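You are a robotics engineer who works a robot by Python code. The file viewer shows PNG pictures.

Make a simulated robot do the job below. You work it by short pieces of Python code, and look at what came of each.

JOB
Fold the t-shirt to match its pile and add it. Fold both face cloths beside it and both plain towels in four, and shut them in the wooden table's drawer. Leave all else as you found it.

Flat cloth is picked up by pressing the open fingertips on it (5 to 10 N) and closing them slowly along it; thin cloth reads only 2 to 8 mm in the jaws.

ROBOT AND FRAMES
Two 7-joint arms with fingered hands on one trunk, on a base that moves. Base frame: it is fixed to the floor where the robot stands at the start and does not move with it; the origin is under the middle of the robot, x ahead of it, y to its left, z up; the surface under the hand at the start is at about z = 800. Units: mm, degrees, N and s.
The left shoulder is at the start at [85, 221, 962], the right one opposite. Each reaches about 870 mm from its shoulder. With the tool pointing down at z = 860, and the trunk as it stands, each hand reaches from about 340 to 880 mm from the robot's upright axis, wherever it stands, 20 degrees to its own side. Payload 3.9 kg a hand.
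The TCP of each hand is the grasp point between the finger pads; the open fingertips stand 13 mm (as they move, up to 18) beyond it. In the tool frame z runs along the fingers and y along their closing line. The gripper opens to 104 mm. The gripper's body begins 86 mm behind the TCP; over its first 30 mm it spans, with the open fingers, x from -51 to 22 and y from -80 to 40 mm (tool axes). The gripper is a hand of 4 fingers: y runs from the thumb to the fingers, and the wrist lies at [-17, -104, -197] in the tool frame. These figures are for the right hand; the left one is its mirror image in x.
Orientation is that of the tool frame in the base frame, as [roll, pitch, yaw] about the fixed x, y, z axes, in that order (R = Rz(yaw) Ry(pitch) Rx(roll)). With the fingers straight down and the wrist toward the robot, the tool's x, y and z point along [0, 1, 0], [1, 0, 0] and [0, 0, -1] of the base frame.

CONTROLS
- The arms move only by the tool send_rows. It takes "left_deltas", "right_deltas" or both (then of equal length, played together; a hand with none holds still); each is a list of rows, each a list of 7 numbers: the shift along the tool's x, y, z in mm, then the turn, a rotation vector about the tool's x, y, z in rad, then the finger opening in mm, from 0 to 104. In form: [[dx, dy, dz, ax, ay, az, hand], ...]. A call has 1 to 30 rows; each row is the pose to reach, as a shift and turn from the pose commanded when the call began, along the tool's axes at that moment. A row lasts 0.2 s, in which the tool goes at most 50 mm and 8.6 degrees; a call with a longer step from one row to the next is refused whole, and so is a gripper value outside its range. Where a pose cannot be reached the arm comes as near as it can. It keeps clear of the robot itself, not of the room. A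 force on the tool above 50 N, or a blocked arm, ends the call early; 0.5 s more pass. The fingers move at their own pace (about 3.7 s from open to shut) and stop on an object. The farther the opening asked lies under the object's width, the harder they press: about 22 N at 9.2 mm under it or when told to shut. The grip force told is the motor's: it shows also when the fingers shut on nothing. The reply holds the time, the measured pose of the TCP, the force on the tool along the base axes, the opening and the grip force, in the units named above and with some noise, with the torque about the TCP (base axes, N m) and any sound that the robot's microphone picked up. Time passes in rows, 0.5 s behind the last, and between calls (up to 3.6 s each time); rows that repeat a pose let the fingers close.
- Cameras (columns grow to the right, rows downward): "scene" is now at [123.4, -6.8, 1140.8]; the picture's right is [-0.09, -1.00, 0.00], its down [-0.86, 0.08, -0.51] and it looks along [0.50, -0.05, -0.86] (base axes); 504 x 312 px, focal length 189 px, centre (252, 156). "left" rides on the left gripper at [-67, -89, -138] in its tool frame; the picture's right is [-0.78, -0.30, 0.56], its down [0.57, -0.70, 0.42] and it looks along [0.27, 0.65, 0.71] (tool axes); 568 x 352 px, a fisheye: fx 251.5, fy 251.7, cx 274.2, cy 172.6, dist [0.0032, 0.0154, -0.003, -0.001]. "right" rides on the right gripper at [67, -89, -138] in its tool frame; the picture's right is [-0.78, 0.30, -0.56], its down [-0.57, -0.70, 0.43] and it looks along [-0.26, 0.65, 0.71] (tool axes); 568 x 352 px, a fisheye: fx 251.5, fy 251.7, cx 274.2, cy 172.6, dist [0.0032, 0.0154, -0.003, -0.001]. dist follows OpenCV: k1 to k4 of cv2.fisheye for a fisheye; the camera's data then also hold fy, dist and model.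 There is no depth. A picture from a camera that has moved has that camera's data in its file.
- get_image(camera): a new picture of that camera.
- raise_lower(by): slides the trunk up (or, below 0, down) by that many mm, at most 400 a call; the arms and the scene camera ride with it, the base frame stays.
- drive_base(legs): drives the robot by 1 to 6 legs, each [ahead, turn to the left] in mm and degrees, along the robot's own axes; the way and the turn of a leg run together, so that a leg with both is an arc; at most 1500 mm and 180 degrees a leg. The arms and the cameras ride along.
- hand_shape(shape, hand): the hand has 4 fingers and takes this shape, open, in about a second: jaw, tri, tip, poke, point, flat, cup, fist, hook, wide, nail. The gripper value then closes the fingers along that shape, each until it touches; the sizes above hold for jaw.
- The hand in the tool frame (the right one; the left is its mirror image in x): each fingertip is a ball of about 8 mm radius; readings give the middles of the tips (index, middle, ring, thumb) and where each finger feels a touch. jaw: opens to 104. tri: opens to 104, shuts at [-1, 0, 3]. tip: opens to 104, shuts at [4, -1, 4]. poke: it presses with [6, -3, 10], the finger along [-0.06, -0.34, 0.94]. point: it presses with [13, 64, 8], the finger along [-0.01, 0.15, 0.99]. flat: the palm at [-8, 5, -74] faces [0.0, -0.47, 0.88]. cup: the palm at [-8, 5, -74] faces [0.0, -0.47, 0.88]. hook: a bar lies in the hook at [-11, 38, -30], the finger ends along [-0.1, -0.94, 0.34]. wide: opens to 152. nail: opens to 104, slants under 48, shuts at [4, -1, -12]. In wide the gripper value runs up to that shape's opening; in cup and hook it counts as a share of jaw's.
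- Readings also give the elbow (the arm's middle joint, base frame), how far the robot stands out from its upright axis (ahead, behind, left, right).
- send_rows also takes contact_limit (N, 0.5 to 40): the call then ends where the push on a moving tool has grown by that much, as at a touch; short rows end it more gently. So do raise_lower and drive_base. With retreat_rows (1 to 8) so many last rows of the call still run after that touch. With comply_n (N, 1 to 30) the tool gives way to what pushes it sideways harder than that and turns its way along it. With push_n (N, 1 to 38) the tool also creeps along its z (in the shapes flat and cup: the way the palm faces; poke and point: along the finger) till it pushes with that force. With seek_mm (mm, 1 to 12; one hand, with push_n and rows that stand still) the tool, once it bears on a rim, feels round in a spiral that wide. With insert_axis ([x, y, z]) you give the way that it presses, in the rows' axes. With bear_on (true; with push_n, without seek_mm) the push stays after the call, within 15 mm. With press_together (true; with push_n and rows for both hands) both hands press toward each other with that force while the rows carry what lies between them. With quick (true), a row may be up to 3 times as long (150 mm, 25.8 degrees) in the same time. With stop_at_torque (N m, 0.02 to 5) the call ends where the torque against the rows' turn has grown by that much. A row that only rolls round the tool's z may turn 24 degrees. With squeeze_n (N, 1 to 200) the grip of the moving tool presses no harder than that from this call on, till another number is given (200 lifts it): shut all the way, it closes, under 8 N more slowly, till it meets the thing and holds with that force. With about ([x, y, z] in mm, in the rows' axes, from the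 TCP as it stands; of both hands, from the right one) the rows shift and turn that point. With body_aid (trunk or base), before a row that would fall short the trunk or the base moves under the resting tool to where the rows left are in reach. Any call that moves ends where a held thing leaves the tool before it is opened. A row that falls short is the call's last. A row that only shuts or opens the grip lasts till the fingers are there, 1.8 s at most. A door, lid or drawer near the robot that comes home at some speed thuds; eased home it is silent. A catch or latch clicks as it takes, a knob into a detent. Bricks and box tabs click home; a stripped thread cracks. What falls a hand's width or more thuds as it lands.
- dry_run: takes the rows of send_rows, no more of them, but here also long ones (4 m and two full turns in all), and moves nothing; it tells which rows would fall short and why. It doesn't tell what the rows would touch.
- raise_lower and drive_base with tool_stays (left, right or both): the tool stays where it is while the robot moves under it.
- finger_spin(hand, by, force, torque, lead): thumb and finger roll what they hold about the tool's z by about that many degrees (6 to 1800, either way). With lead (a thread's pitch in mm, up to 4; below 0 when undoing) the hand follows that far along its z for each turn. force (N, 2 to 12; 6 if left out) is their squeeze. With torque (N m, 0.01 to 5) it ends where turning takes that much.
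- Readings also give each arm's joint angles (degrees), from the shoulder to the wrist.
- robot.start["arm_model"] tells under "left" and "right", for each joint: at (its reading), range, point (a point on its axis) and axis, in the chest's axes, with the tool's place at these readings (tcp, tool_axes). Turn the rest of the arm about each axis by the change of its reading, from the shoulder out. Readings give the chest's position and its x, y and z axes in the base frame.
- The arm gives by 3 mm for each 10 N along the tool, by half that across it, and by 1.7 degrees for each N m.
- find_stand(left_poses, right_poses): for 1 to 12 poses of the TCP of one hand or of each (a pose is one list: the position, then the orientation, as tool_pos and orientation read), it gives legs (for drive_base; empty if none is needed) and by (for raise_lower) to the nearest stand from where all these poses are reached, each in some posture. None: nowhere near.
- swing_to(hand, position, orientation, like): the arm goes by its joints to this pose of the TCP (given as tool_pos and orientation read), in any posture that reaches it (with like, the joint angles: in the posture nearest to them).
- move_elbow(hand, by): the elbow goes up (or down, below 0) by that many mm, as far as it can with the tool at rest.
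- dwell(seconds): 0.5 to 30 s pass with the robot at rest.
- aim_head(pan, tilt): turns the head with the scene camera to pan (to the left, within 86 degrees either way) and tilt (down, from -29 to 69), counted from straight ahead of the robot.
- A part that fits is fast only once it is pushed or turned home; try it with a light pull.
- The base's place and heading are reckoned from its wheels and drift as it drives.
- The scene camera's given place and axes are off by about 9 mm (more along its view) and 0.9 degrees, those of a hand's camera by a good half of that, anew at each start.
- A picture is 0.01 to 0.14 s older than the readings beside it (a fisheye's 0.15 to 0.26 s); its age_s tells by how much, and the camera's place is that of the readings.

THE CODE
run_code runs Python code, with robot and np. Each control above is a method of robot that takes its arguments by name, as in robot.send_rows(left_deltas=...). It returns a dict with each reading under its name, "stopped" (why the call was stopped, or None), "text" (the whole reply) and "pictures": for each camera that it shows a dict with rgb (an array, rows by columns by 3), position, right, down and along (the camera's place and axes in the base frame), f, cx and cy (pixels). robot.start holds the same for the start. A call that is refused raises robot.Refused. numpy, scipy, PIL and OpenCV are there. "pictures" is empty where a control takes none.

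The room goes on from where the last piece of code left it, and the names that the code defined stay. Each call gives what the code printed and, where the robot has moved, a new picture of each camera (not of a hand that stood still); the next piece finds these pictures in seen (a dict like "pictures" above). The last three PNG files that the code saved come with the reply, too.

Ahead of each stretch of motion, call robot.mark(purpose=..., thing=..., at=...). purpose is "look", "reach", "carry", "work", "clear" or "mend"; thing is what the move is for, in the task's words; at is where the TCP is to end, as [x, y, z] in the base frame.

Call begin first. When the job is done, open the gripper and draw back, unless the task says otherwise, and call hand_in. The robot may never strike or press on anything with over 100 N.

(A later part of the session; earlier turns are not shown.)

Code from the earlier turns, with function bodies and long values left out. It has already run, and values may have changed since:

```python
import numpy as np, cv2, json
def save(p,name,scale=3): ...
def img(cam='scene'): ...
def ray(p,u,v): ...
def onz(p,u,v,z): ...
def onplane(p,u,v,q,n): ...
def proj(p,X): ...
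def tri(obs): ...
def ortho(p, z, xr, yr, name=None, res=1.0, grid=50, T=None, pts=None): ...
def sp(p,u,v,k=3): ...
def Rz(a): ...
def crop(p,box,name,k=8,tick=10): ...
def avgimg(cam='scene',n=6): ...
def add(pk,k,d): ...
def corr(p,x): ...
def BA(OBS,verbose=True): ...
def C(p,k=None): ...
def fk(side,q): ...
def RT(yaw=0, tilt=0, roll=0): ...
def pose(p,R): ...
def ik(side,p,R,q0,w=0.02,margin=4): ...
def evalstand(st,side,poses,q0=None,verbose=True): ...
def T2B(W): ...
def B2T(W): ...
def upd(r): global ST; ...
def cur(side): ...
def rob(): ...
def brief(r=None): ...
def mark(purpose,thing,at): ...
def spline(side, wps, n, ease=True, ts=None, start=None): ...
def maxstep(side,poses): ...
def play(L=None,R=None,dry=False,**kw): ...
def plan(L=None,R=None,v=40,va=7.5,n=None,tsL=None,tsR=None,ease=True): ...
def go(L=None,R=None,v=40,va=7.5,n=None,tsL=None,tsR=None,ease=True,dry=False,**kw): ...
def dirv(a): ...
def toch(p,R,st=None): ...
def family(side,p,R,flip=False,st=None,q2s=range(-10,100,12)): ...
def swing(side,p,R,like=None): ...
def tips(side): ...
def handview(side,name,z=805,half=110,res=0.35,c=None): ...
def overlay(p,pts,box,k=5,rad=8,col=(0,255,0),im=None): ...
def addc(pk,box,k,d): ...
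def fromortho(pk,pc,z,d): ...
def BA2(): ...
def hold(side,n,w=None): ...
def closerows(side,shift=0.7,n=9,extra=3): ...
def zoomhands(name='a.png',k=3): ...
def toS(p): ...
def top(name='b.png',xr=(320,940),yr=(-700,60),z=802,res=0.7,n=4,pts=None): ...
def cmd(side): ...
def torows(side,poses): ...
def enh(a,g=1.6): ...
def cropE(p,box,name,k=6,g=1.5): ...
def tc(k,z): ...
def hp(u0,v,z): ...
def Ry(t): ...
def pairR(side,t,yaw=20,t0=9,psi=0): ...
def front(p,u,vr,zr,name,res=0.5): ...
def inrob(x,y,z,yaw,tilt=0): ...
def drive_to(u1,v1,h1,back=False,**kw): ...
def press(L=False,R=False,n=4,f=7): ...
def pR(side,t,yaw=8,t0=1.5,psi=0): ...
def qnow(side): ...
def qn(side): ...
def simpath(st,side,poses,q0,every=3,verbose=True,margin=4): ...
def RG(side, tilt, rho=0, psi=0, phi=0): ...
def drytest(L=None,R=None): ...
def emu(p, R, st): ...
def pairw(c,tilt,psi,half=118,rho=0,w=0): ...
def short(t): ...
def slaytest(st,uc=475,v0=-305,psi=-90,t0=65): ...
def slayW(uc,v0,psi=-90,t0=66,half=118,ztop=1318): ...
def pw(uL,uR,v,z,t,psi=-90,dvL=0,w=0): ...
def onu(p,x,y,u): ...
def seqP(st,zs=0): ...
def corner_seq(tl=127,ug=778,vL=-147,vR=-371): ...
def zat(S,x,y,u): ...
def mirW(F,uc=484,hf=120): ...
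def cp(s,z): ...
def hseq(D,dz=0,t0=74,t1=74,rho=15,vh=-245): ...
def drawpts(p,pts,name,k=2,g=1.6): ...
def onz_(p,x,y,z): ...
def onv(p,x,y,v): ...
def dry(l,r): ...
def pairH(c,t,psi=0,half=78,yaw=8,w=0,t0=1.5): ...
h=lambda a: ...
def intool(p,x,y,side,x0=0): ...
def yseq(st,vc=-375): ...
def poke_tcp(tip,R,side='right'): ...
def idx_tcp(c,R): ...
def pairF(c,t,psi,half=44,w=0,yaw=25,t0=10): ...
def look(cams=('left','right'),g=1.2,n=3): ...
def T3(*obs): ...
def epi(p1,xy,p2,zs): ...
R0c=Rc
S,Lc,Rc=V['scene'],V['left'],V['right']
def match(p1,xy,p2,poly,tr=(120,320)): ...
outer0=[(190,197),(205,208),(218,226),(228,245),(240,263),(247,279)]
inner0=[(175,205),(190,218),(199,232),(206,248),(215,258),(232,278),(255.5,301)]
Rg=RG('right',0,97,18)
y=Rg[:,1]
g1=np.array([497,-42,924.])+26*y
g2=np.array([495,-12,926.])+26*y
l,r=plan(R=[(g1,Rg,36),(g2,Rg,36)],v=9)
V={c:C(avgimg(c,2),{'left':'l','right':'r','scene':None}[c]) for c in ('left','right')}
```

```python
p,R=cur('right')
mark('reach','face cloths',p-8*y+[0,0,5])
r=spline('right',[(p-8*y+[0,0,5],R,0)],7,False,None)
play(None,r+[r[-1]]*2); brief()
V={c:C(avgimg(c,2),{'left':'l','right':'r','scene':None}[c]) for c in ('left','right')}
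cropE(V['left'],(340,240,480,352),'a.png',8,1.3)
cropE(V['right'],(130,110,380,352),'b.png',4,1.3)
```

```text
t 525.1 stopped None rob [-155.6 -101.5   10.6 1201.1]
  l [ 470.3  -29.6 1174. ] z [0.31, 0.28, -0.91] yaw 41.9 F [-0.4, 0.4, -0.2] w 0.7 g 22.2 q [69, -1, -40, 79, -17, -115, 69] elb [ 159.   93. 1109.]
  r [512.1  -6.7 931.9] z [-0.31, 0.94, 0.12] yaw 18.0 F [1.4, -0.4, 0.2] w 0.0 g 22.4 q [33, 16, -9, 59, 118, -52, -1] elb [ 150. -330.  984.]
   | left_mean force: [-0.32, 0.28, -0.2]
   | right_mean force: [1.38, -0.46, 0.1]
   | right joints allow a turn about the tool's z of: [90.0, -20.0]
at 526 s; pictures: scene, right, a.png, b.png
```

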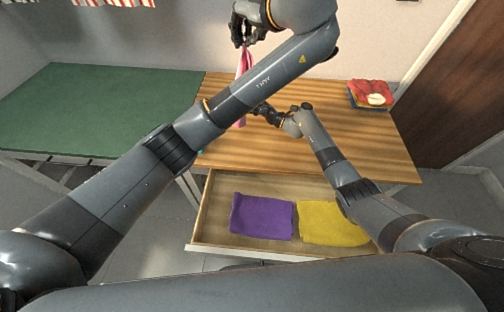

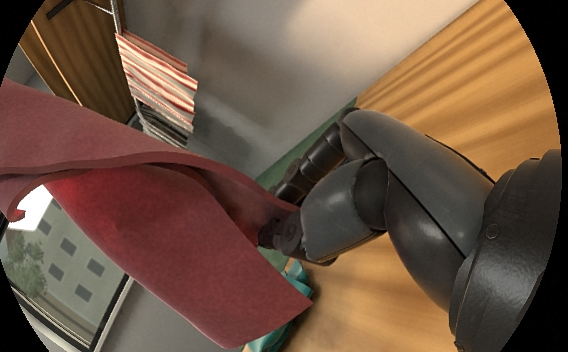

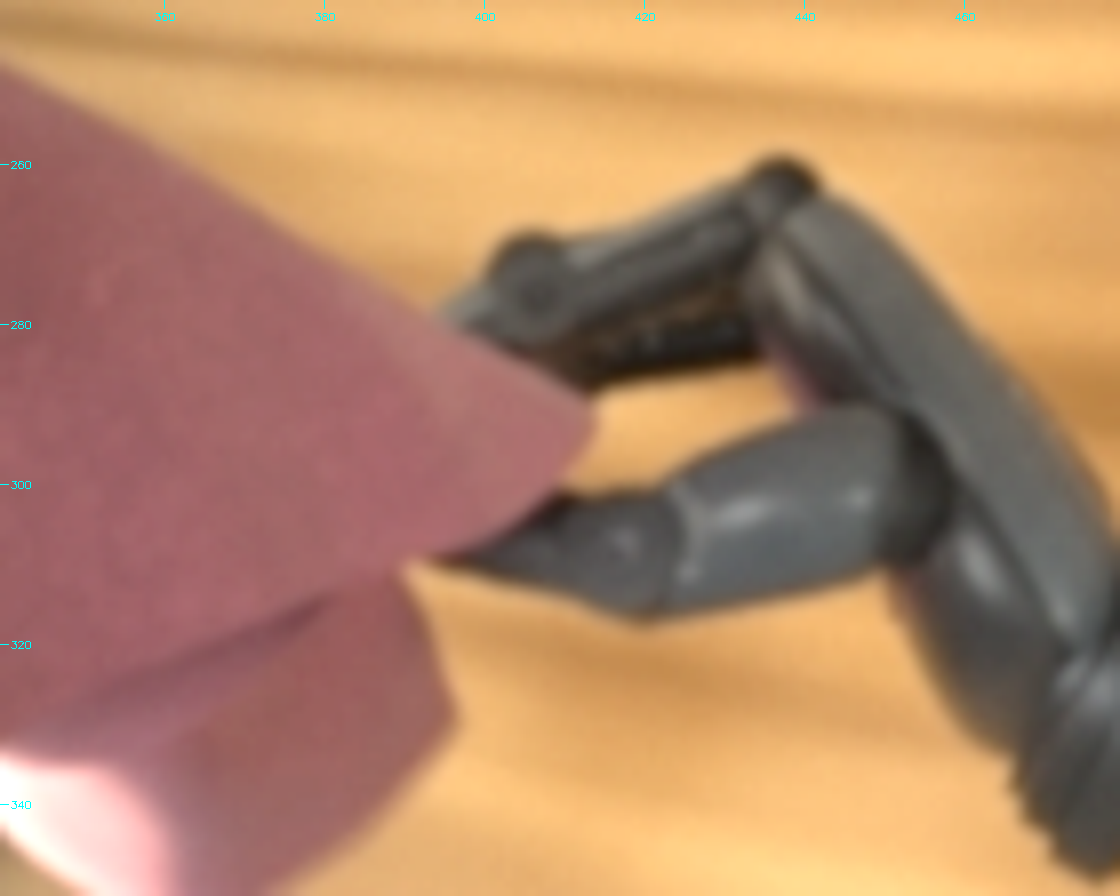

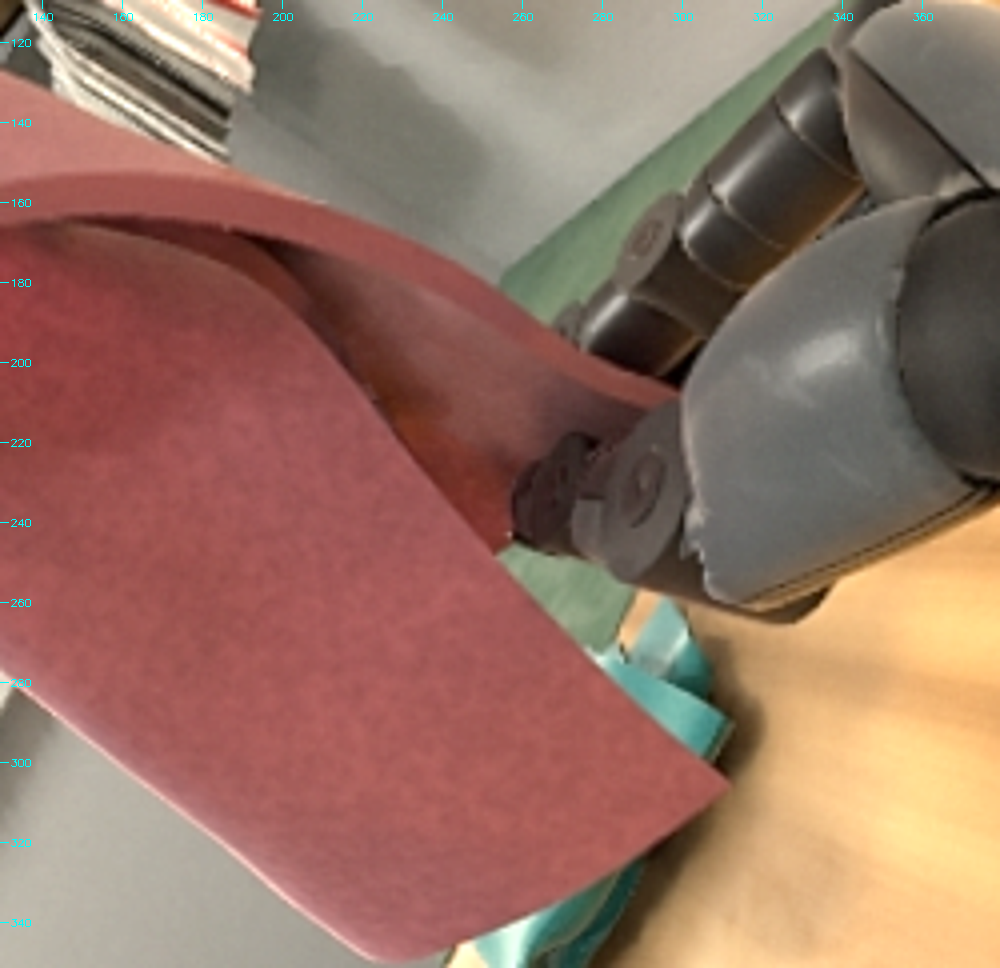

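```python
L=[((452,70,1140),RT(5,22),0),((440,118,1025),RG('left',15,35,15),0)]
R=[((505,-40,982),RG('right',8,60,18),0),((482,-55,1160),RG('right',25,-15,18),0)]
l,r=plan(L,R,v=30,va=7,tsL=[.45,1],tsR=[.45,1])
print(len(l),dry(l,r)); print([round(np.linalg.norm(a[0]-b[0])) for a,b in zip(l,r)])
simpath(rob(),'left',l,qn('left'),every=4); simpath(rob(),'right',r,qn('right'),every=4)
HP=np.array([[0,0,0],[0,30,-40],[0,-30,-40],[-15,0,-90],[-17,-50,-140],[-17,-104,-197],[67,-89,-138]],float)
def handpts(side,p,R):
    h_=HP*([1,1,1] if side=='right' else [-1,1,1]); return p+h_@R.T
def hgap(l,r): return [round(np.linalg.norm(handpts('left',*a[:2])[:,None]-handpts('right',*b[:2])[None],axis=2).min()) for a,b in zip(l,r)]
print(hgap(l,r))
```

```text
27 every row is in reach
[246, 244, 242, 240, 236, 233, 229, 224, 219, 214, 208, 202, 196, 189, 182, 175, 170, 166, 166, 168, 173, 180, 188, 197, 207, 216, 223]
l 3 [ 466.   -3. 1171.] err 0.0 0.0 q [  59.   -5.  -31.   87.  -26. -108.   55.] elb [ 140.   92. 1068.] wr [ 311.  -88. 1307.]
l 7 [ 459.   33. 1161.] err 0.0 0.0 q [  51.    1.  -28.  101.  -19. -102.   44.] elb [ 122.  128. 1036.] wr [ 292.  -16. 1300.]
l 11 [ 453.   67. 1142.] err 0.0 0.0 q [ 43.   6. -22. 111.  -6. -94.  30.] elb [  96.  161. 1008.] wr [ 281.   63. 1285.]
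l 15 [ 447.   91. 1115.] err 0.0 0.0 q [ 35.   5. -15. 115.   2. -89.  29.] elb [ 68. 163. 982.] wr [ 277.  120. 1256.]
l 19 [ 443.  108. 1078.] err 0.0 0.0 q [ 28.   3.  -9. 117.   8. -83.  28.] elb [ 35. 156. 958.] wr [ 274.  165. 1212.]
l 23 [ 441.  116. 1043.] err 0.0 0.0 q [ 22.   1.  -5. 117.  14. -78.  27.] elb [ 10. 147. 943.] wr [ 272.  193. 1168.]
l 26 [ 440.  118. 1025.] err 0.0 0.0 q [ 19.  -1.  -3. 116.  17. -75.  27.] elb [ -2. 141. 937.] wr [ 272.  204. 1144.]
r 3 [511. -16. 936.] err 0.0 0.0 q [ 30.  21. -13.  69. 114. -48.   3.] elb [ 147. -354.  983.] wr [ 472. -235.  919.]
r 7 [509. -28. 951.] err 0.0 0.0 q [ 29.  29. -19.  81. 104. -41.  12.] elb [ 146. -392.  994.] wr [ 466. -246.  971.]
r 11 [506. -39. 978.] err 0.0 0.0 q [ 30.  39. -26.  94.  86. -37.  28.] elb [ 152. -429. 1020.] wr [ 453. -247. 1041.]
r 15 [ 500.  -47. 1020.] err 0.0 0.0 q [ 33.  43. -30. 108.  46. -48.  53.] elb [ 159. -439. 1035.] wr [ 406. -211. 1139.]
r 19 [ 493.  -52. 1077.] err 0.0 0.0 q [ 43.  44. -37. 115.  27. -69.  60.] elb [ 194. -426. 1070.] wr [ 355. -154. 1221.]
r 23 [ 486.  -55. 1131.] err 0.0 0.0 q [ 56.  43. -45. 116.  20. -86.  58.] elb [ 226. -400. 1113.] wr [ 319. -103. 1272.]
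r 26 [ 482.  -55. 1160.] err 0.0 0.0 q [ 62.  42. -48. 115.  17. -93.  56.] elb [ 240. -383. 1137.] wr [ 303.  -77. 1292.]
[240, 240, 240, 240, 236, 233, 229, 224, 219, 214, 208, 202, 196, 189, 182, 175, 162, 150, 140, 133, 129, 126, 126, 127, 130, 132, 135]
at 526 s; pictures: scene
```

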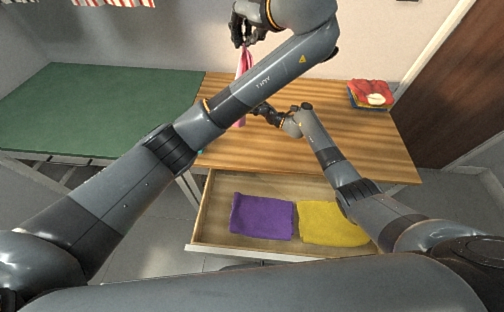

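```python
mark('mend','face cloths',(482,-55,1160)); play(l,r); brief()
V=look(('left','right','scene'),n=1)
```

```text
t 531.7 stopped None rob [-155.6 -101.5   10.6 1200.6]
  l [ 440.   118.3 1025. ] z [0.36, -0.5, -0.79] yaw 15.4 F [-0.2, 0.1, 0.0] w 0.7 g 22.1 q [18, 14, -10, 117, 23, -69, 39] elb [-15. 210. 943.]
  r [ 481.8  -53.8 1159.9] z [0.46, -0.13, -0.88] yaw 18.0 F [0.9, -0.4, -1.0] w 0.0 g 22.1 q [66, 44, -52, 115, 20, -92, 59] elb [ 241. -391. 1156.]
   | left joints allow a turn about the tool's z of: [210.0, -80.0]
   | right joints allow a turn about the tool's z of: [40.0, -230.0]
at 533 s; pictures: scene, right, left, a.png, b.png, c.png
```

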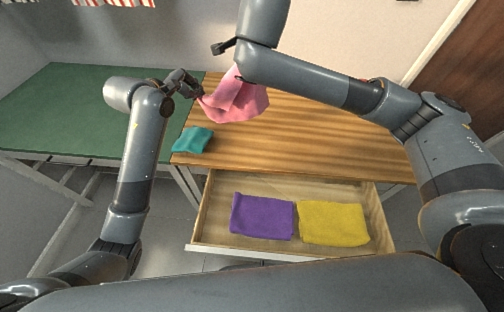

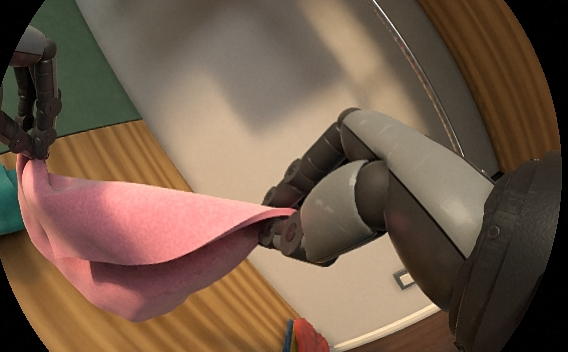

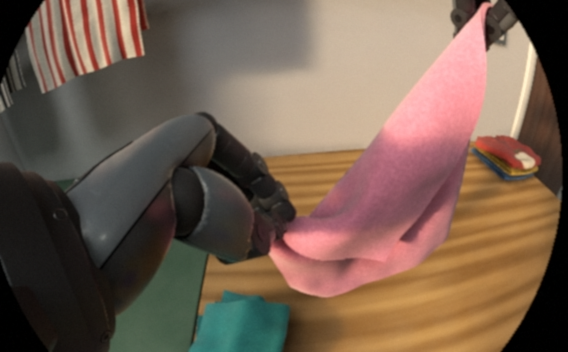

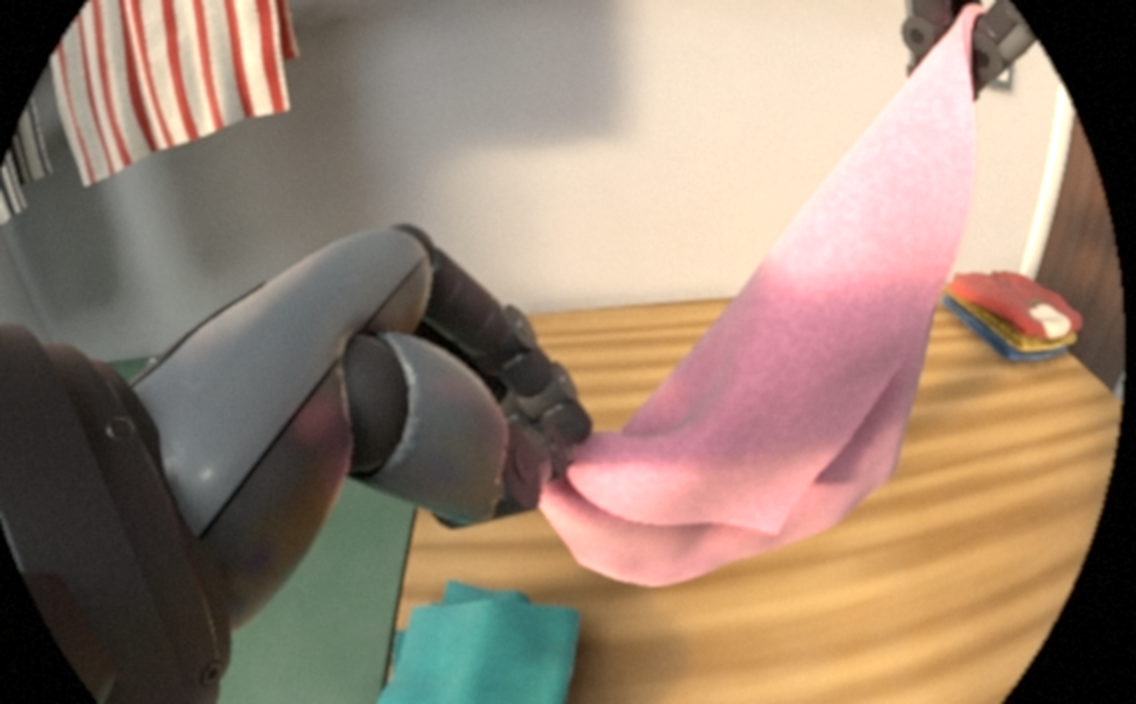

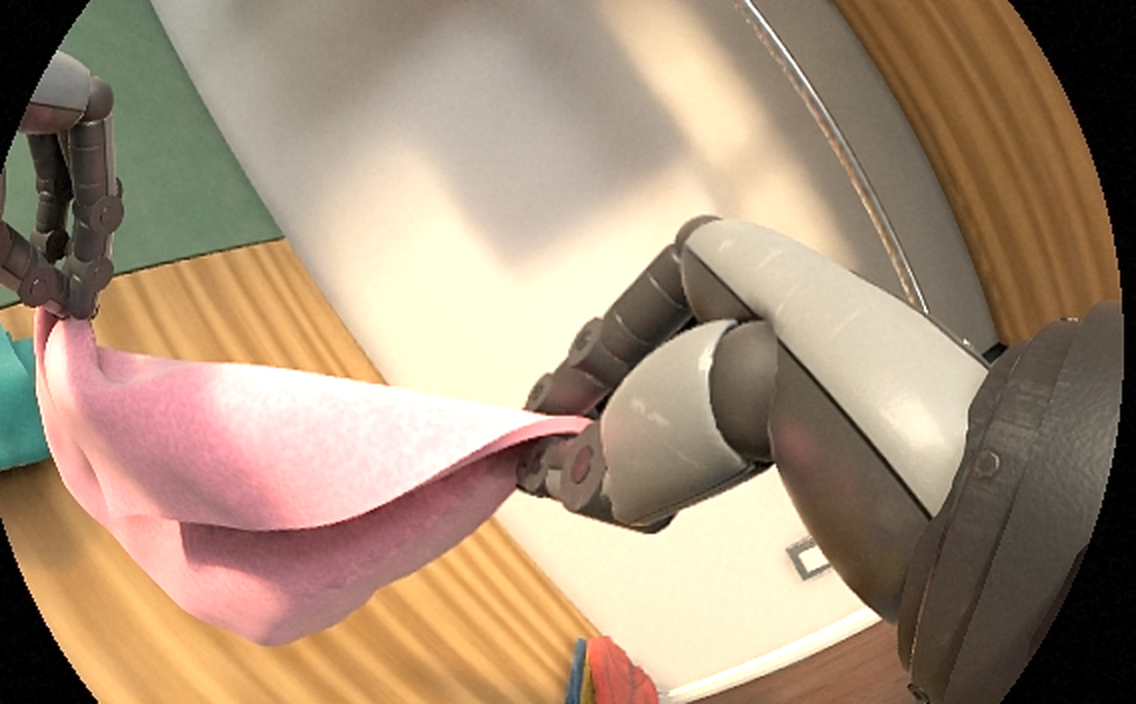

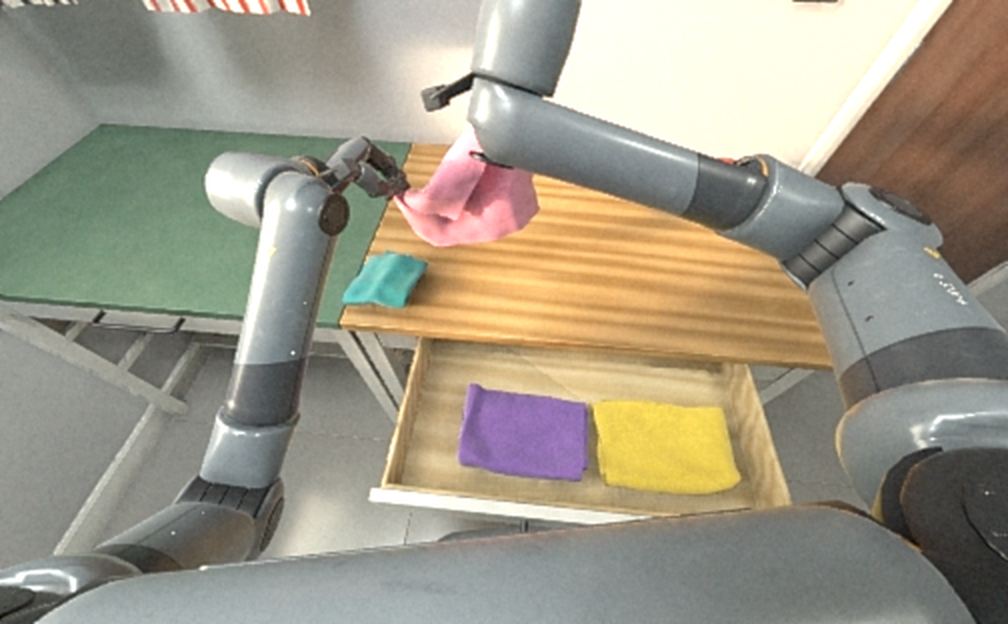

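```python
p,R=cur('left')
tgt=(400,110,950)
l,_=plan(L=[(p+[-2,-8,-14],R,16),((420,125,985),RG('left',8,55,25),40),(tgt,RG('left',0,72,30),44)],tsL=[.3,.7,1],v=22,va=6,n=12)
print(len(l),dry(l,None)); simpath(rob(),'left',l,qn('left'),every=4)
mark('reach','face cloths',tgt); play(l,None); brief()
```

```text
13 every row is in reach
l 3 [ 438.  110. 1013.] err 0.0 0.0 q [ 17.  13. -12. 117.  21. -67.  39.] elb [-22. 206. 939.] wr [ 269.  195. 1131.]
l 7 [423. 124. 989.] err 0.0 0.0 q [  8.   8.  -6. 119.  29. -60.  42.] elb [-64. 179. 921.] wr [ 246.  228. 1077.]
l 11 [403. 114. 956.] err 0.0 0.0 q [ -2.   1.  -4. 119.  37. -50.  43.] elb [-108.  138.  911.] wr [ 218.  227. 1006.]
l 12 [400. 110. 950.] err 0.0 0.0 q [ -3.  -0.  -4. 118.  39. -49.  43.] elb [-114.  131.  911.] wr [213. 224. 995.]
t 537.3 stopped None rob [-155.6 -101.5   10.6 1200.9]
  l [399.1 110.2 950.9] z [0.47, -0.83, -0.31] yaw 29.7 F [0.0, 0.2, -0.3] w 42.2 g 0.0 q [-3, 12, -9, 118, 40, -42, 53] elb [-126.  185.  916.]
  r [ 482.   -54.3 1159.8] z [0.46, -0.12, -0.88] yaw 18.0 F [1.0, -0.7, -0.9] w 0.0 g 21.6 q [66, 44, -52, 115, 20, -92, 59] elb [ 241. -391. 1156.]
   | left joints allow a turn about the tool's z of: [20.0, -130.0]
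at 537 s; pictures: scene, left
```

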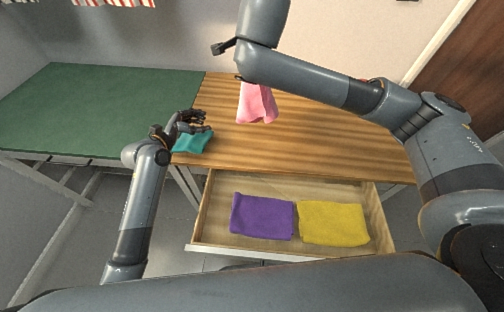

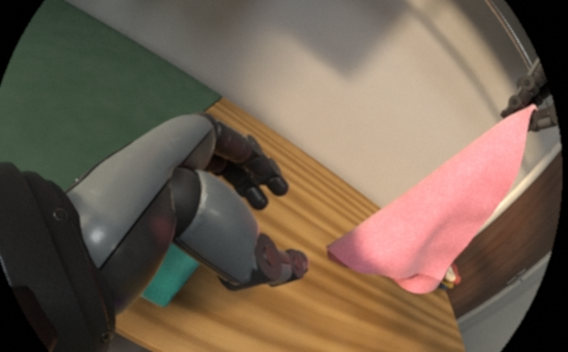

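```python
V=look(('left','right','scene'),n=1)
```

```text
at 541 s; pictures: a.png, b.png, c.png
```

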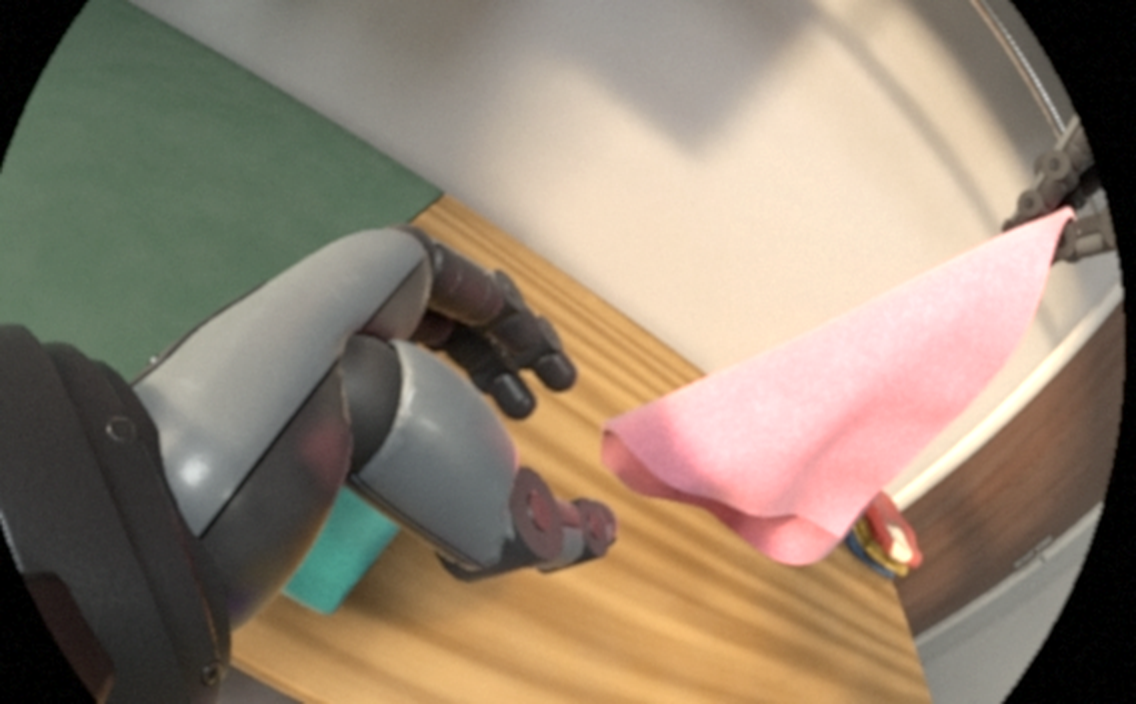

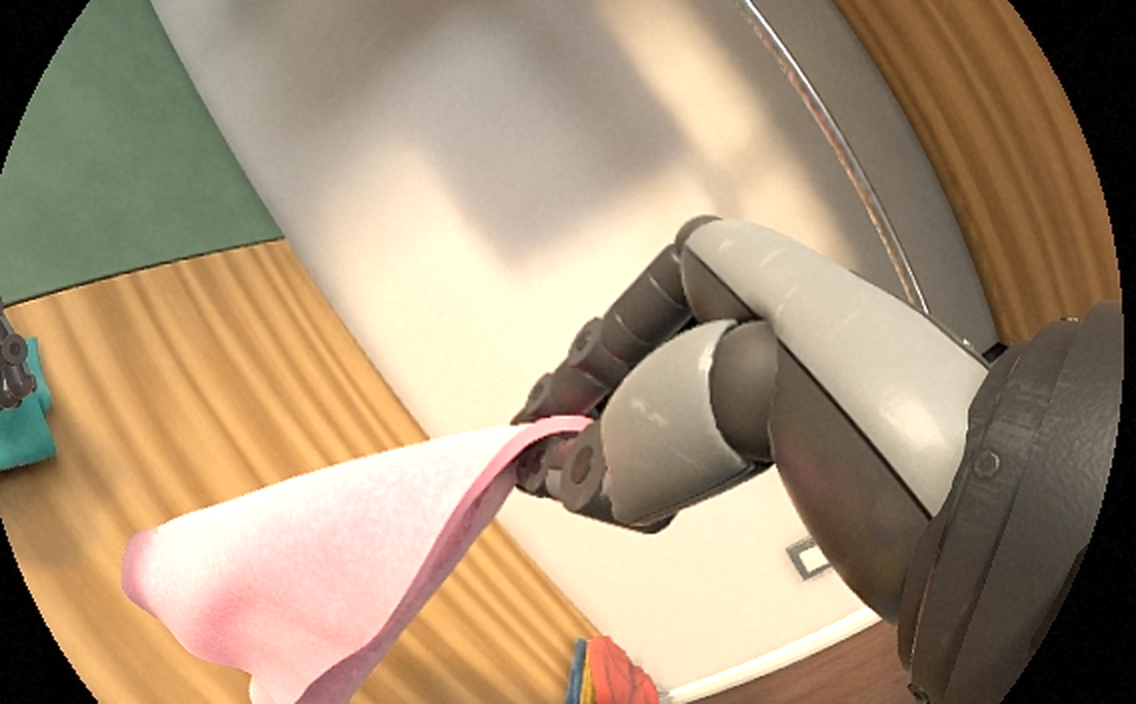

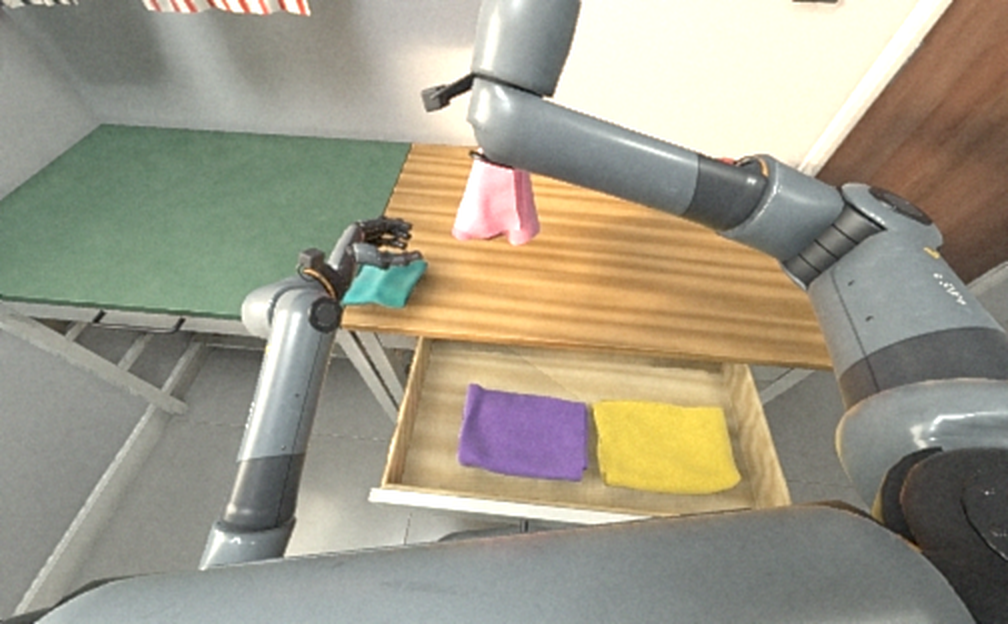

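```python
V={c:C(avgimg(c,2),{'left':'l','right':'r','scene':None}[c]) for c in ('left','right','scene')}
S,Lc,Rc=V['scene'],V['left'],V['right']
def cropG(p,box,name,k,gam=1.8):
    q=dict(p); q['rgb']=((p['rgb']/255.)**gam*1.25*255).clip(0,255).astype(np.uint8); crop(q,box,name,k,20)
cropG(Lc,(285,90,555,300),'a.png',4)
cropG(Rc,(40,190,310,352),'b.png',4)
cropG(S,(215,70,285,130),'c.png',14)
```

```text
at 543 s; pictures: a.png, b.png, c.png
```

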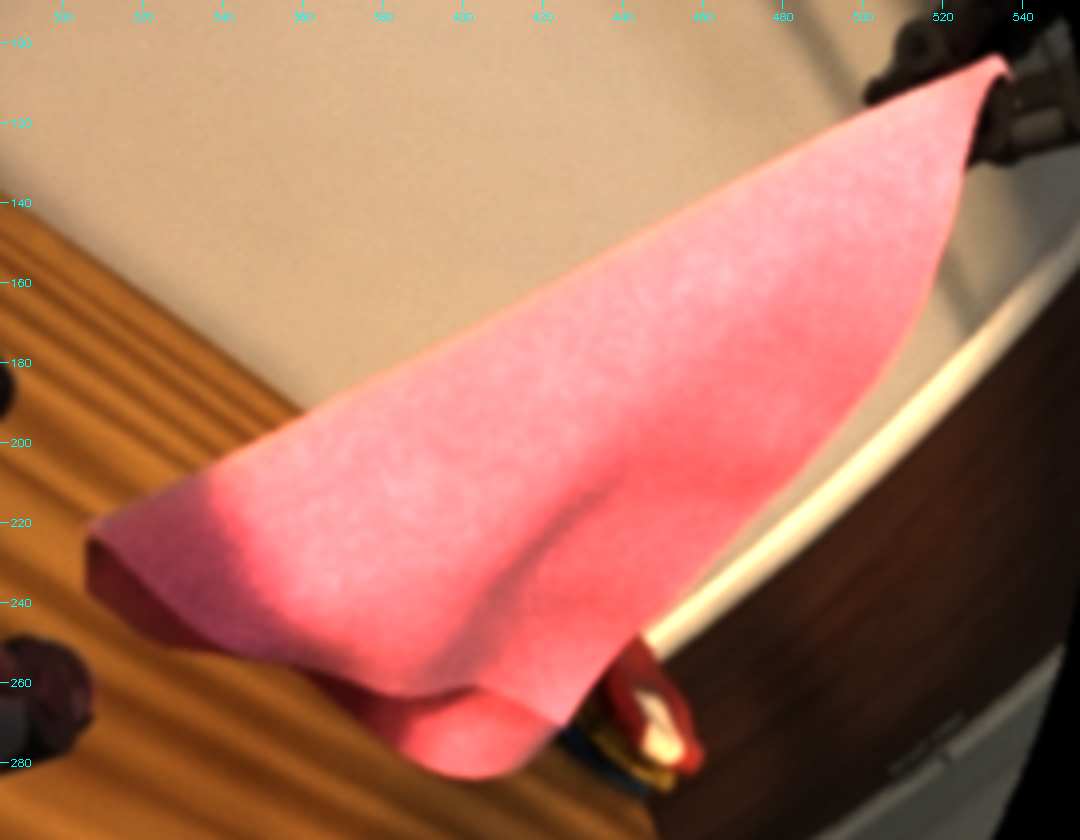

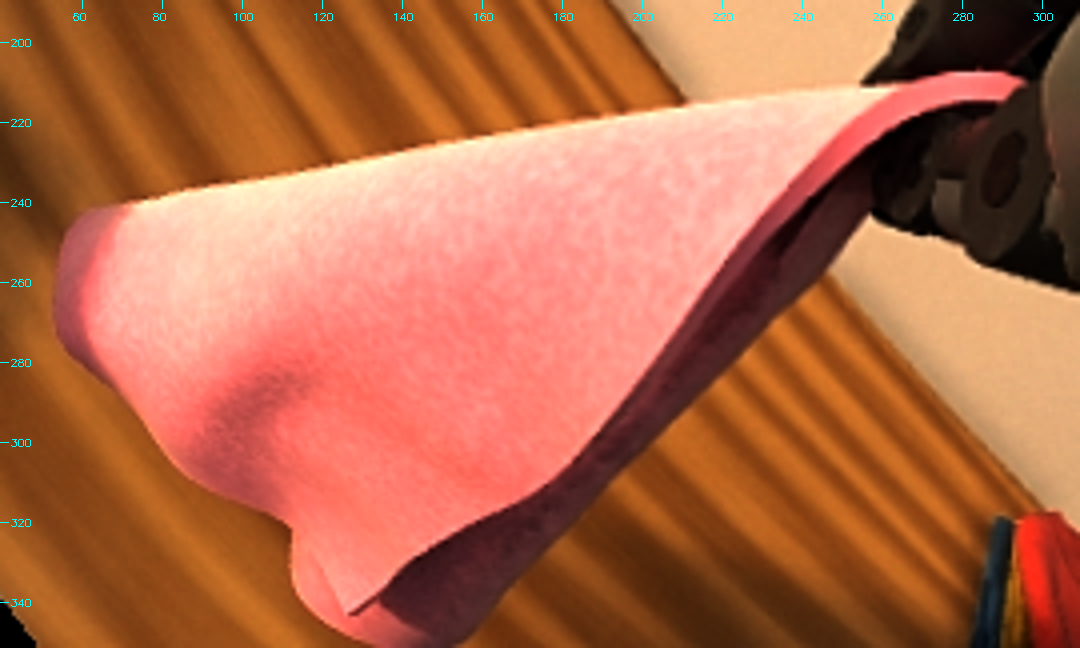

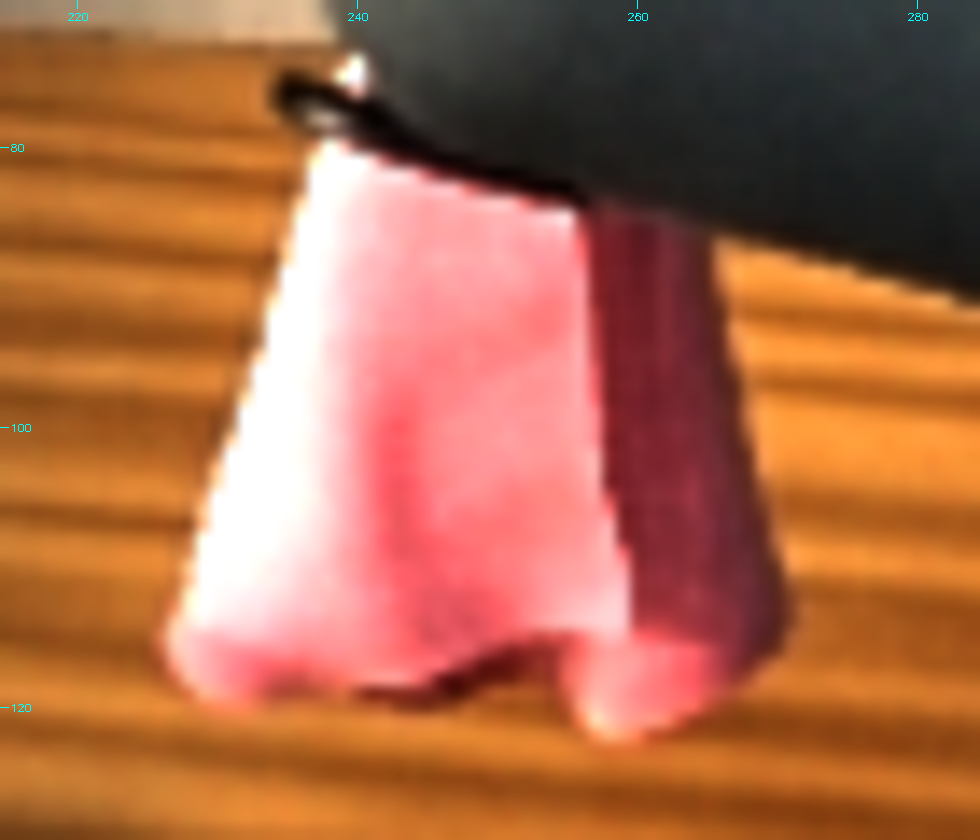

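```python
brief()
print('A',T3((Lc,426,271),(Rc,127,343),(S,259,115)),T3((Lc,426,271),(Rc,127,343)))
sideR=[(127,343),(143,329),(175,310),(200,278),(225,247),(255,220)]
for xy in ((436,256),(445,246),(470,220),(505,180)): print('side',match(Lc,xy,Rc,sideR,(100,350)))
botR=[(127,343),(112,320),(88,308),(70,287),(55,268)]
for xy in ((403,262),(385,264),(345,252),(320,232)): print('bottom',match(Lc,xy,Rc,botR,(100,350)))
print('lobe',T3((Lc,402,284),(S,258.5,122.5)), T3((Lc,309,221),(S,226.5,116)))
print(B2T(Lc['position']).round())
for az in (-30,-10,10):
  for c in ((440,40,930),(440,-40,930),(420,110,930)):
    for rho in (65,85):
        Rg=RG('left',0,rho,az+90); c=np.array(c,float)
        l,_=plan(L=[(c-70*Rg[:,2],Rg,44),(c,Rg,44)])
        w,mx,q=simpath(rob(),'left',l,qn('left'),verbose=False)
        print(az,c,rho,round(w,1),q.round(),dry(l,None)[:100])
```

```text
t 537.3 stopped None rob [-155.6 -101.5   10.6 1200.9]
  l [399.1 110.2 950.9] z [0.47, -0.83, -0.31] yaw 29.7 F [0.0, 0.2, -0.3] w 42.2 g 0.0 q [-3, 12, -9, 118, 40, -42, 53] elb [-126.  185.  916.]
  r [ 482.   -54.3 1159.8] z [0.46, -0.12, -0.88] yaw 18.0 F [1.0, -0.7, -0.9] w 0.0 g 21.6 q [66, 44, -52, 115, 20, -92, 59] elb [ 241. -391. 1156.]
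   | left joints allow a turn about the tool's z of: [20.0, -130.0]
A (array([433., -77., 967.]), [1.8, 2.4, 2.3]) (array([435., -80., 965.]), [0.9, 0.9])
side (array([440., -76., 984.]), np.float64(0.3))
side (array([442., -73., 999.]), np.float64(0.4))
side (array([ 443.,  -68., 1038.]), np.float64(0.6))
side (array([ 441.,  -56., 1092.]), np.float64(0.4))
bottom (array([448., -59., 950.]), np.float64(0.3))
bottom (array([451., -46., 934.]), np.float64(0.2))
bottom (array([449.,   9., 922.]), np.float64(0.1))
bottom (array([467.,  38., 915.]), np.float64(14.7))
lobe (array([433., -74., 933.]), [0.4, 0.4]) (array([481.,  49., 908.]), [1.3, 1.3])
[ 268.  164. 1054.]
-30 [440.  40. 930.] 65 0.1 [ -7. -19. -23. 101. -46. -35. 101.] every row is in reach
-30 [440.  40. 930.] 85 4.8 [ -7.  -8. -19.  91. -90. -13. 168.] every row is in reach
-30 [440. -40. 930.] 65 0.1 [ -5. -19. -32.  93. -61. -39. 119.] every row is in reach
-30 [440. -40. 930.] 85 12.2 [ -4.  -9. -30.  87. -90. -25. 168.] left hand would fall short: row 8, 9 (row 8: joint 7 at its end (1 is at the shoulder); short by 9.0
-30 [420. 110. 930.] 65 0.0 [ -9. -19. -15. 110. -28. -35.  81.] every row is in reach
-30 [420. 110. 930.] 85 0.2 [-13. -19. -13. 103. -22.  -9.  88.] every row is in reach
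-10 [440.  40. 930.] 65 0.1 [ -2. -19. -27.  91. -75. -51. 137.] every row is in reach
-10 [440.  40. 930.] 85 25.5 [ -2. -10. -28.  87. -90. -44. 168.] left hand would fall short: row 9, 10, 11, 12 (row 9: joint 7 at its end (1 is at the shoulder); sho
-10 [440. -40. 930.] 65 0.1 [  4. -19. -36.  82. -77. -62. 146.] every row is in reach
-10 [440. -40. 930.] 85 37.9 [  2. -14. -37.  81. -90. -54. 168.] left hand would fall short: row 9, 10, 11, 12 (row 9: joint 7 at its end (1 is at the shoulder); sho
-10 [420. 110. 930.] 65 0.1 [ -8. -19. -21. 100. -69. -43. 126.] every row is in reach
-10 [420. 110. 930.] 85 17.0 [ -8.  -8. -21.  95. -90. -34. 168.] left hand would fall short: row 10, 11, 12 (row 10: joint 7 at its end (1 is at the shoulder); short
10 [440.  40. 930.] 65 0.1 [ 11. -19. -30.  76. -79. -78. 155.] every row is in reach
10 [440.  40. 930.] 85 54.2 [  7. -15. -31.  78. -90. -71. 168.] left hand would fall short: row 11, 12, 13, 14, 15 (row 11: joint 7 at its end (1 is at the shoulder
10 [440. -40. 930.] 65 0.1 [ 23. -19. -42.  64. -68. -91. 163.] every row is in reach
10 [440. -40. 930.] 85 73.4 [ 12. -19. -38.  70. -88. -80. 168.] left hand would fall short: row 10, 11, 12, 13, 14, 15 (row 10: joint 7 at its end (1 is at the shou
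10 [420. 110. 930.] 65 0.1 [  2. -19. -23.  88. -82. -67. 148.] every row is in reach
10 [420. 110. 930.] 85 39.9 [  1. -10. -27.  86. -90. -63. 168.] left hand would fall short: row 11, 12, 13, 14, 15 (row 11: joint 7 at its end (1 is at the shoulder
at 543 s; pictures: scene
```

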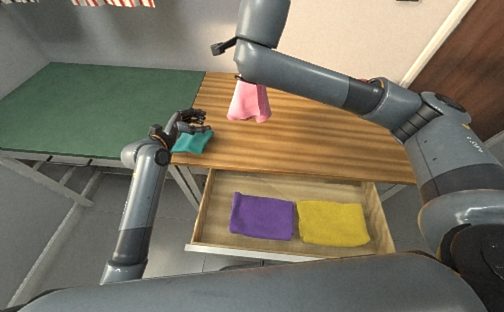

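```python
def HL(az,rho,tilt=0): return RG('left',tilt,rho,az+90)
Rr=[((500,70,1172),RG('right',25,-12,-2),0)]
Apred=np.array([447,64,978.]); az=35
pre=Apred-50*dirv(az)+[0,0,12]
Ll=[((372,70,975),HL(-45,100),44),((362,25,990),HL(-5,98),44),(pre,HL(az,88),40)]
l,r=plan(Ll,Rr,v=25,va=6.5,tsL=[.3,.65,1])
print(len(l),dry(l,r)); print(hgap(l,r))
simpath(rob(),'left',l,qn('left'),every=2); simpath(rob(),'right',r,qn('right'),every=6)
l2,_=plan(Ll+[(Apred+25*dirv(az)+[0,0,12],HL(az,88),40)],None,v=25,va=6.5)
print(dry(l2,None))
```

```text
24 left hand would fall short: row 10, 11, 12, 13, 14, 15, 16, 17, 18, 19, 20, 21, 22, 23, 24 (row 10: the arm would meet the robot's body; short by 9.0 
[241, 241, 242, 243, 245, 248, 244, 239, 234, 228, 223, 220, 218, 218, 219, 220, 220, 219, 217, 215, 213, 211, 209, 208]
l 1 [394. 104. 955.] err 0.0 0.0 q [ -6.   8. -10. 120.  38. -37.  53.] elb [-139.  167.  913.] wr [201. 213. 985.]
l 3 [387.  95. 961.] err 0.0 0.0 q [-10.   4. -12. 121.  38. -31.  52.] elb [-155.  142.  912.] wr [187. 195. 969.]
l 5 [379.  84. 968.] err 0.0 0.0 q [-14.   0. -15. 121.  39. -22.  50.] elb [-172.  117.  914.] wr [173. 169. 950.]
l 7 [373.  72. 974.] err 0.0 0.0 q [-18.  -2. -19. 120.  43. -11.  48.] elb [-185.  100.  917.] wr [164. 136. 927.]
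l 9 [368.  56. 980.] err 0.0 0.0 q [-26. -19. -24. 120.  32.  -6.  40.] elb [-192.    8.  944.] wr [151.  78. 932.]
l 11 [364.  38. 986.] err 0.1 0.0 q [-27. -14. -26. 124.  98.  12. -27.] elb [-205.   27.  939.] wr [147.  13. 939.]
l 13 [362.  26. 990.] err 0.0 0.0 q [-24. -14. -37. 118.  77.  35. -13.] elb [-191.   24.  937.] wr [155. -44. 945.]
l 15 [364.  25. 990.] err 0.0 0.0 q [-19. -19. -40. 112.  71.  52. -13.] elb [-165.    7.  940.] wr [174. -87. 953.]
l 17 [373.  26. 990.] err 0.0 0.0 q [ -8. -19. -41. 104.  74.  71. -17.] elb [-117.   18.  933.] wr [ 206. -120.  963.]
l 19 [385.  28. 990.] err 0.0 0.0 q [  5. -19. -39.  95.  78.  87. -19.] elb [-64.  28. 937.] wr [ 243. -143.  971.]
l 21 [397.  32. 990.] err 0.0 0.0 q [ 16. -19. -37.  86.  82.  99. -20.] elb [-18.  33. 949.] wr [ 278. -156.  976.]
l 23 [406.  35. 990.] err 0.0 0.0 q [ 24. -19. -35.  79.  86. 107. -19.] elb [ 14.  36. 963.] wr [ 305. -163.  980.]
r 5 [ 485.  -30. 1162.] err 0.0 0.0 q [ 69.  40. -54. 110.  19. -96.  62.] elb [ 252. -359. 1160.] wr [ 306.  -42. 1295.]
r 11 [ 491.    8. 1166.] err 0.0 0.0 q [  75.   31.  -58.  100.   17. -100.   66.] elb [ 260. -308. 1171.] wr [ 312.   12. 1299.]
r 17 [ 497.   46. 1170.] err 0.0 0.0 q [  80.   22.  -60.   88.   17. -103.   71.] elb [ 259. -256. 1184.] wr [ 319.   67. 1303.]
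r 23 [ 500.   70. 1172.] err 0.0 0.0 q [  84.   17.  -61.   79.   17. -104.   73.] elb [ 253. -223. 1194.] wr [ 324.  101. 1305.]
left hand would fall short: row 9, 10, 11, 12, 13, 14, 15, 16, 17, 18, 19, 20, 21, 22, 23, 24, 25, 26 (row 9: the arm would meet the robot's body; sho
at 543 s; pictures: scene
```

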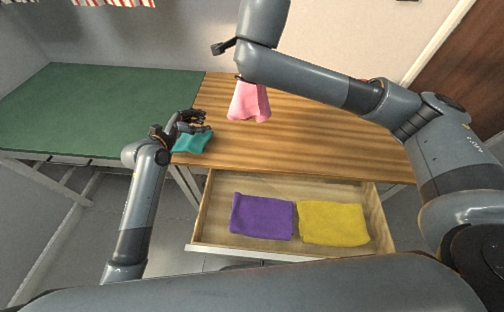

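```python
res=[]
for th,g in ((-20,(540,120,1172)),(-35,(540,100,1172)),(-45,(530,90,1172)),(-45,(520,40,1172)),(-35,(500,150,1172))):
    g=np.array(g,float)
    Rr=[(g+[10,-70,0],RG('right',25,-8,18+th*0.5),0),(g,RG('right',25,-3,18+th),0)]
    _,r=plan(None,Rr,v=25,va=6.5)
    A_=g+Rz(th)@np.array([-48,-24,-194.]); az=55+th-20
    pre=A_-50*dirv(az)+[0,0,12]
    Ll=[((430,125,985),HL(-45,100),44),((pre+[0,25,0]),HL((az-45)/2,98),44),(pre,HL(az,88),40),(A_+25*dirv(az)+[0,0,12],HL(az,88),40)]
    l,_=plan(Ll,None,v=25,va=6.5)
    w,mx,q=simpath(rob(),'left',l,qn('left'),verbose=False); w2,mx2,q2=simpath(rob(),'right',r,qn('right'),verbose=False)
    print(th,g,az,'\n  L',q.round(),dry(l,None)[:160],'\n  R',q2.round(),dry(None,r)[:160])
```

```text
-20 [ 540.  120. 1172.] 15 
  L [ 22. -15. -16.  71. -90. -66. 168.] left hand would fall short: row 10, 11, 12, 13, 14, 15, 16, 17, 18, 19, 20, 21, 22 (row 10: the arm would meet the robot's body; short by 3.0 mm and 8 
  R [ 87.  11. -60.  65.  18. -89.  75.] every row is in reach
-35 [ 540.  100. 1172.] 0 
  L [ 14. -14. -15.  78. -90. -48. 168.] left hand would fall short: row 10, 11, 12, 13, 14, 15, 16, 17, 18, 19, 20 (row 10: the arm would meet the robot's body; short by 4.0 mm and 7.0 degre 
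  R [ 91.   5. -61.  54.  18. -98.  83.] every row is in reach
-45 [ 530.   90. 1172.] -10 
  L [  9. -13. -14.  83. -90. -35. 168.] left hand would fall short: row 10, 11, 12, 13, 14, 15, 16, 17, 18 (row 10: the arm would meet the robot's body; short by 6.0 mm and 8.0 degrees; anot 
  R [  94.    0.  -62.   45.   19. -104.   87.] every row is in reach
-45 [ 520.   40. 1172.] -10 
  L [  9. -13. -21.  82. -90. -42. 168.] left hand would fall short: row 9, 10, 11, 12, 13, 14, 15, 16, 17, 18 (row 9: the arm would meet the robot's body; short by 9.0 mm and 4.0 degrees; an 
  R [  90.   15.  -66.   68.   24. -111.   91.] every row is in reach
-35 [ 500.  150. 1172.] 0 
  L [  6. -11. -14.  87. -90. -43. 168.] left hand would fall short: row 11, 12, 13, 14, 15, 16, 17, 18, 19, 20, 21 (row 11: the arm would meet the robot's body; short by 20.0 mm and 6.0 degr 
  R [  95.   -4.  -63.   46.   20. -100.   85.] every row is in reach
at 543 s; pictures: scene
```

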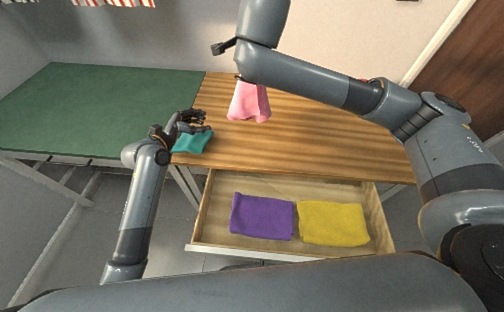

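```python
th=-50; g=np.array([515,60,1172.])
Rr=[(g,RG('right',22,3,18+th),0)]
A_=g+Rz(th)@np.array([-48,-24,-194.]); az=0
Rg=HL(az,66); pre=A_+[0,0,8]-62*Rg[:,2]
l,r=plan([(pre,Rg,38)],Rr,v=20,va=5)
print(A_,pre,len(l),dry(l,r)); print(hgap(l,r))
simpath(rob(),'left',l,qn('left'),every=5); simpath(rob(),'right',r,qn('right'),every=5)
l2,_=plan([(pre,Rg,38),(pre+90*Rg[:,2],Rg,38)],None); d2=dry(l2,None); print(d2)
if dry(l,r).startswith('every') and d2.startswith('every'):
    mark('reach','face cloths',pre); play(l,r); brief()
```

```text
[465.8  81.3 978. ] [ 409.1   81.3 1011.2] 16 every row is in reach
[234, 223, 212, 201, 191, 185, 183, 186, 193, 203, 199, 197, 197, 197, 195, 194]
l 4 [402. 103. 967.] err 0.0 0.0 q [ -8.  -9. -14. 121.   5. -43.  63.] elb [-129.   78.  915.] wr [ 193.  162. 1018.]
l 9 [406.  91. 991.] err 0.0 0.0 q [-11. -19. -25. 113. -51. -43. 105.] elb [-127.   23.  931.] wr [ 193.   60. 1050.]
l 14 [ 409.   82. 1009.] err 0.0 0.0 q [ -2. -19. -30. 104. -73. -63. 129.] elb [-90.  28. 932.] wr [ 219.  -15. 1073.]
l 15 [ 409.   81. 1011.] err 0.0 0.0 q [ -0. -19. -30. 102. -74. -66. 130.] elb [-84.  29. 932.] wr [ 223.  -23. 1076.]
r 4 [ 491.  -24. 1163.] err 0.0 0.0 q [  70.   36.  -55.  106.   17. -100.   68.] elb [ 255. -338. 1160.] wr [ 311.  -21. 1296.]
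r 9 [ 504.   21. 1168.] err 0.0 0.0 q [  78.   21.  -57.   86.   15. -109.   82.] elb [ 257. -255. 1175.] wr [ 331.   61. 1304.]
r 14 [ 514.   56. 1172.] err 0.0 0.0 q [  89.   13.  -63.   68.   24. -111.   96.] elb [ 246. -197. 1215.] wr [ 354.  121. 1313.]
r 15 [ 515.   60. 1172.] err 0.0 0.0 q [  90.   11.  -63.   65.   25. -111.   97.] elb [ 243. -189. 1217.] wr [ 356.  127. 1314.]
every row is in reach
t 547.7 stopped None rob [-155.6 -101.5   10.6 1201.5]
  l [ 409.4   80.6 1011.1] z [0.91, -0.0, -0.41] yaw 89.9 F [-0.4, 0.5, -0.2] w 37.7 g 0.1 q [17, 8, -43, 106, -51, -90, 143] elb [-26. 162. 930.]
  r [ 515.1   60.5 1171.8] z [0.35, -0.15, -0.92] yaw -31.9 F [1.0, -0.5, -0.8] w 0.0 g 22.0 q [87, 7, -57, 62, 16, -111, 92] elb [ 233. -180. 1199.]
   | left joints allow a turn about the tool's z of: [200.0, -30.0]
   | right joints allow a turn about the tool's z of: [20.0, -150.0]
at 548 s; pictures: scene, right, left
```

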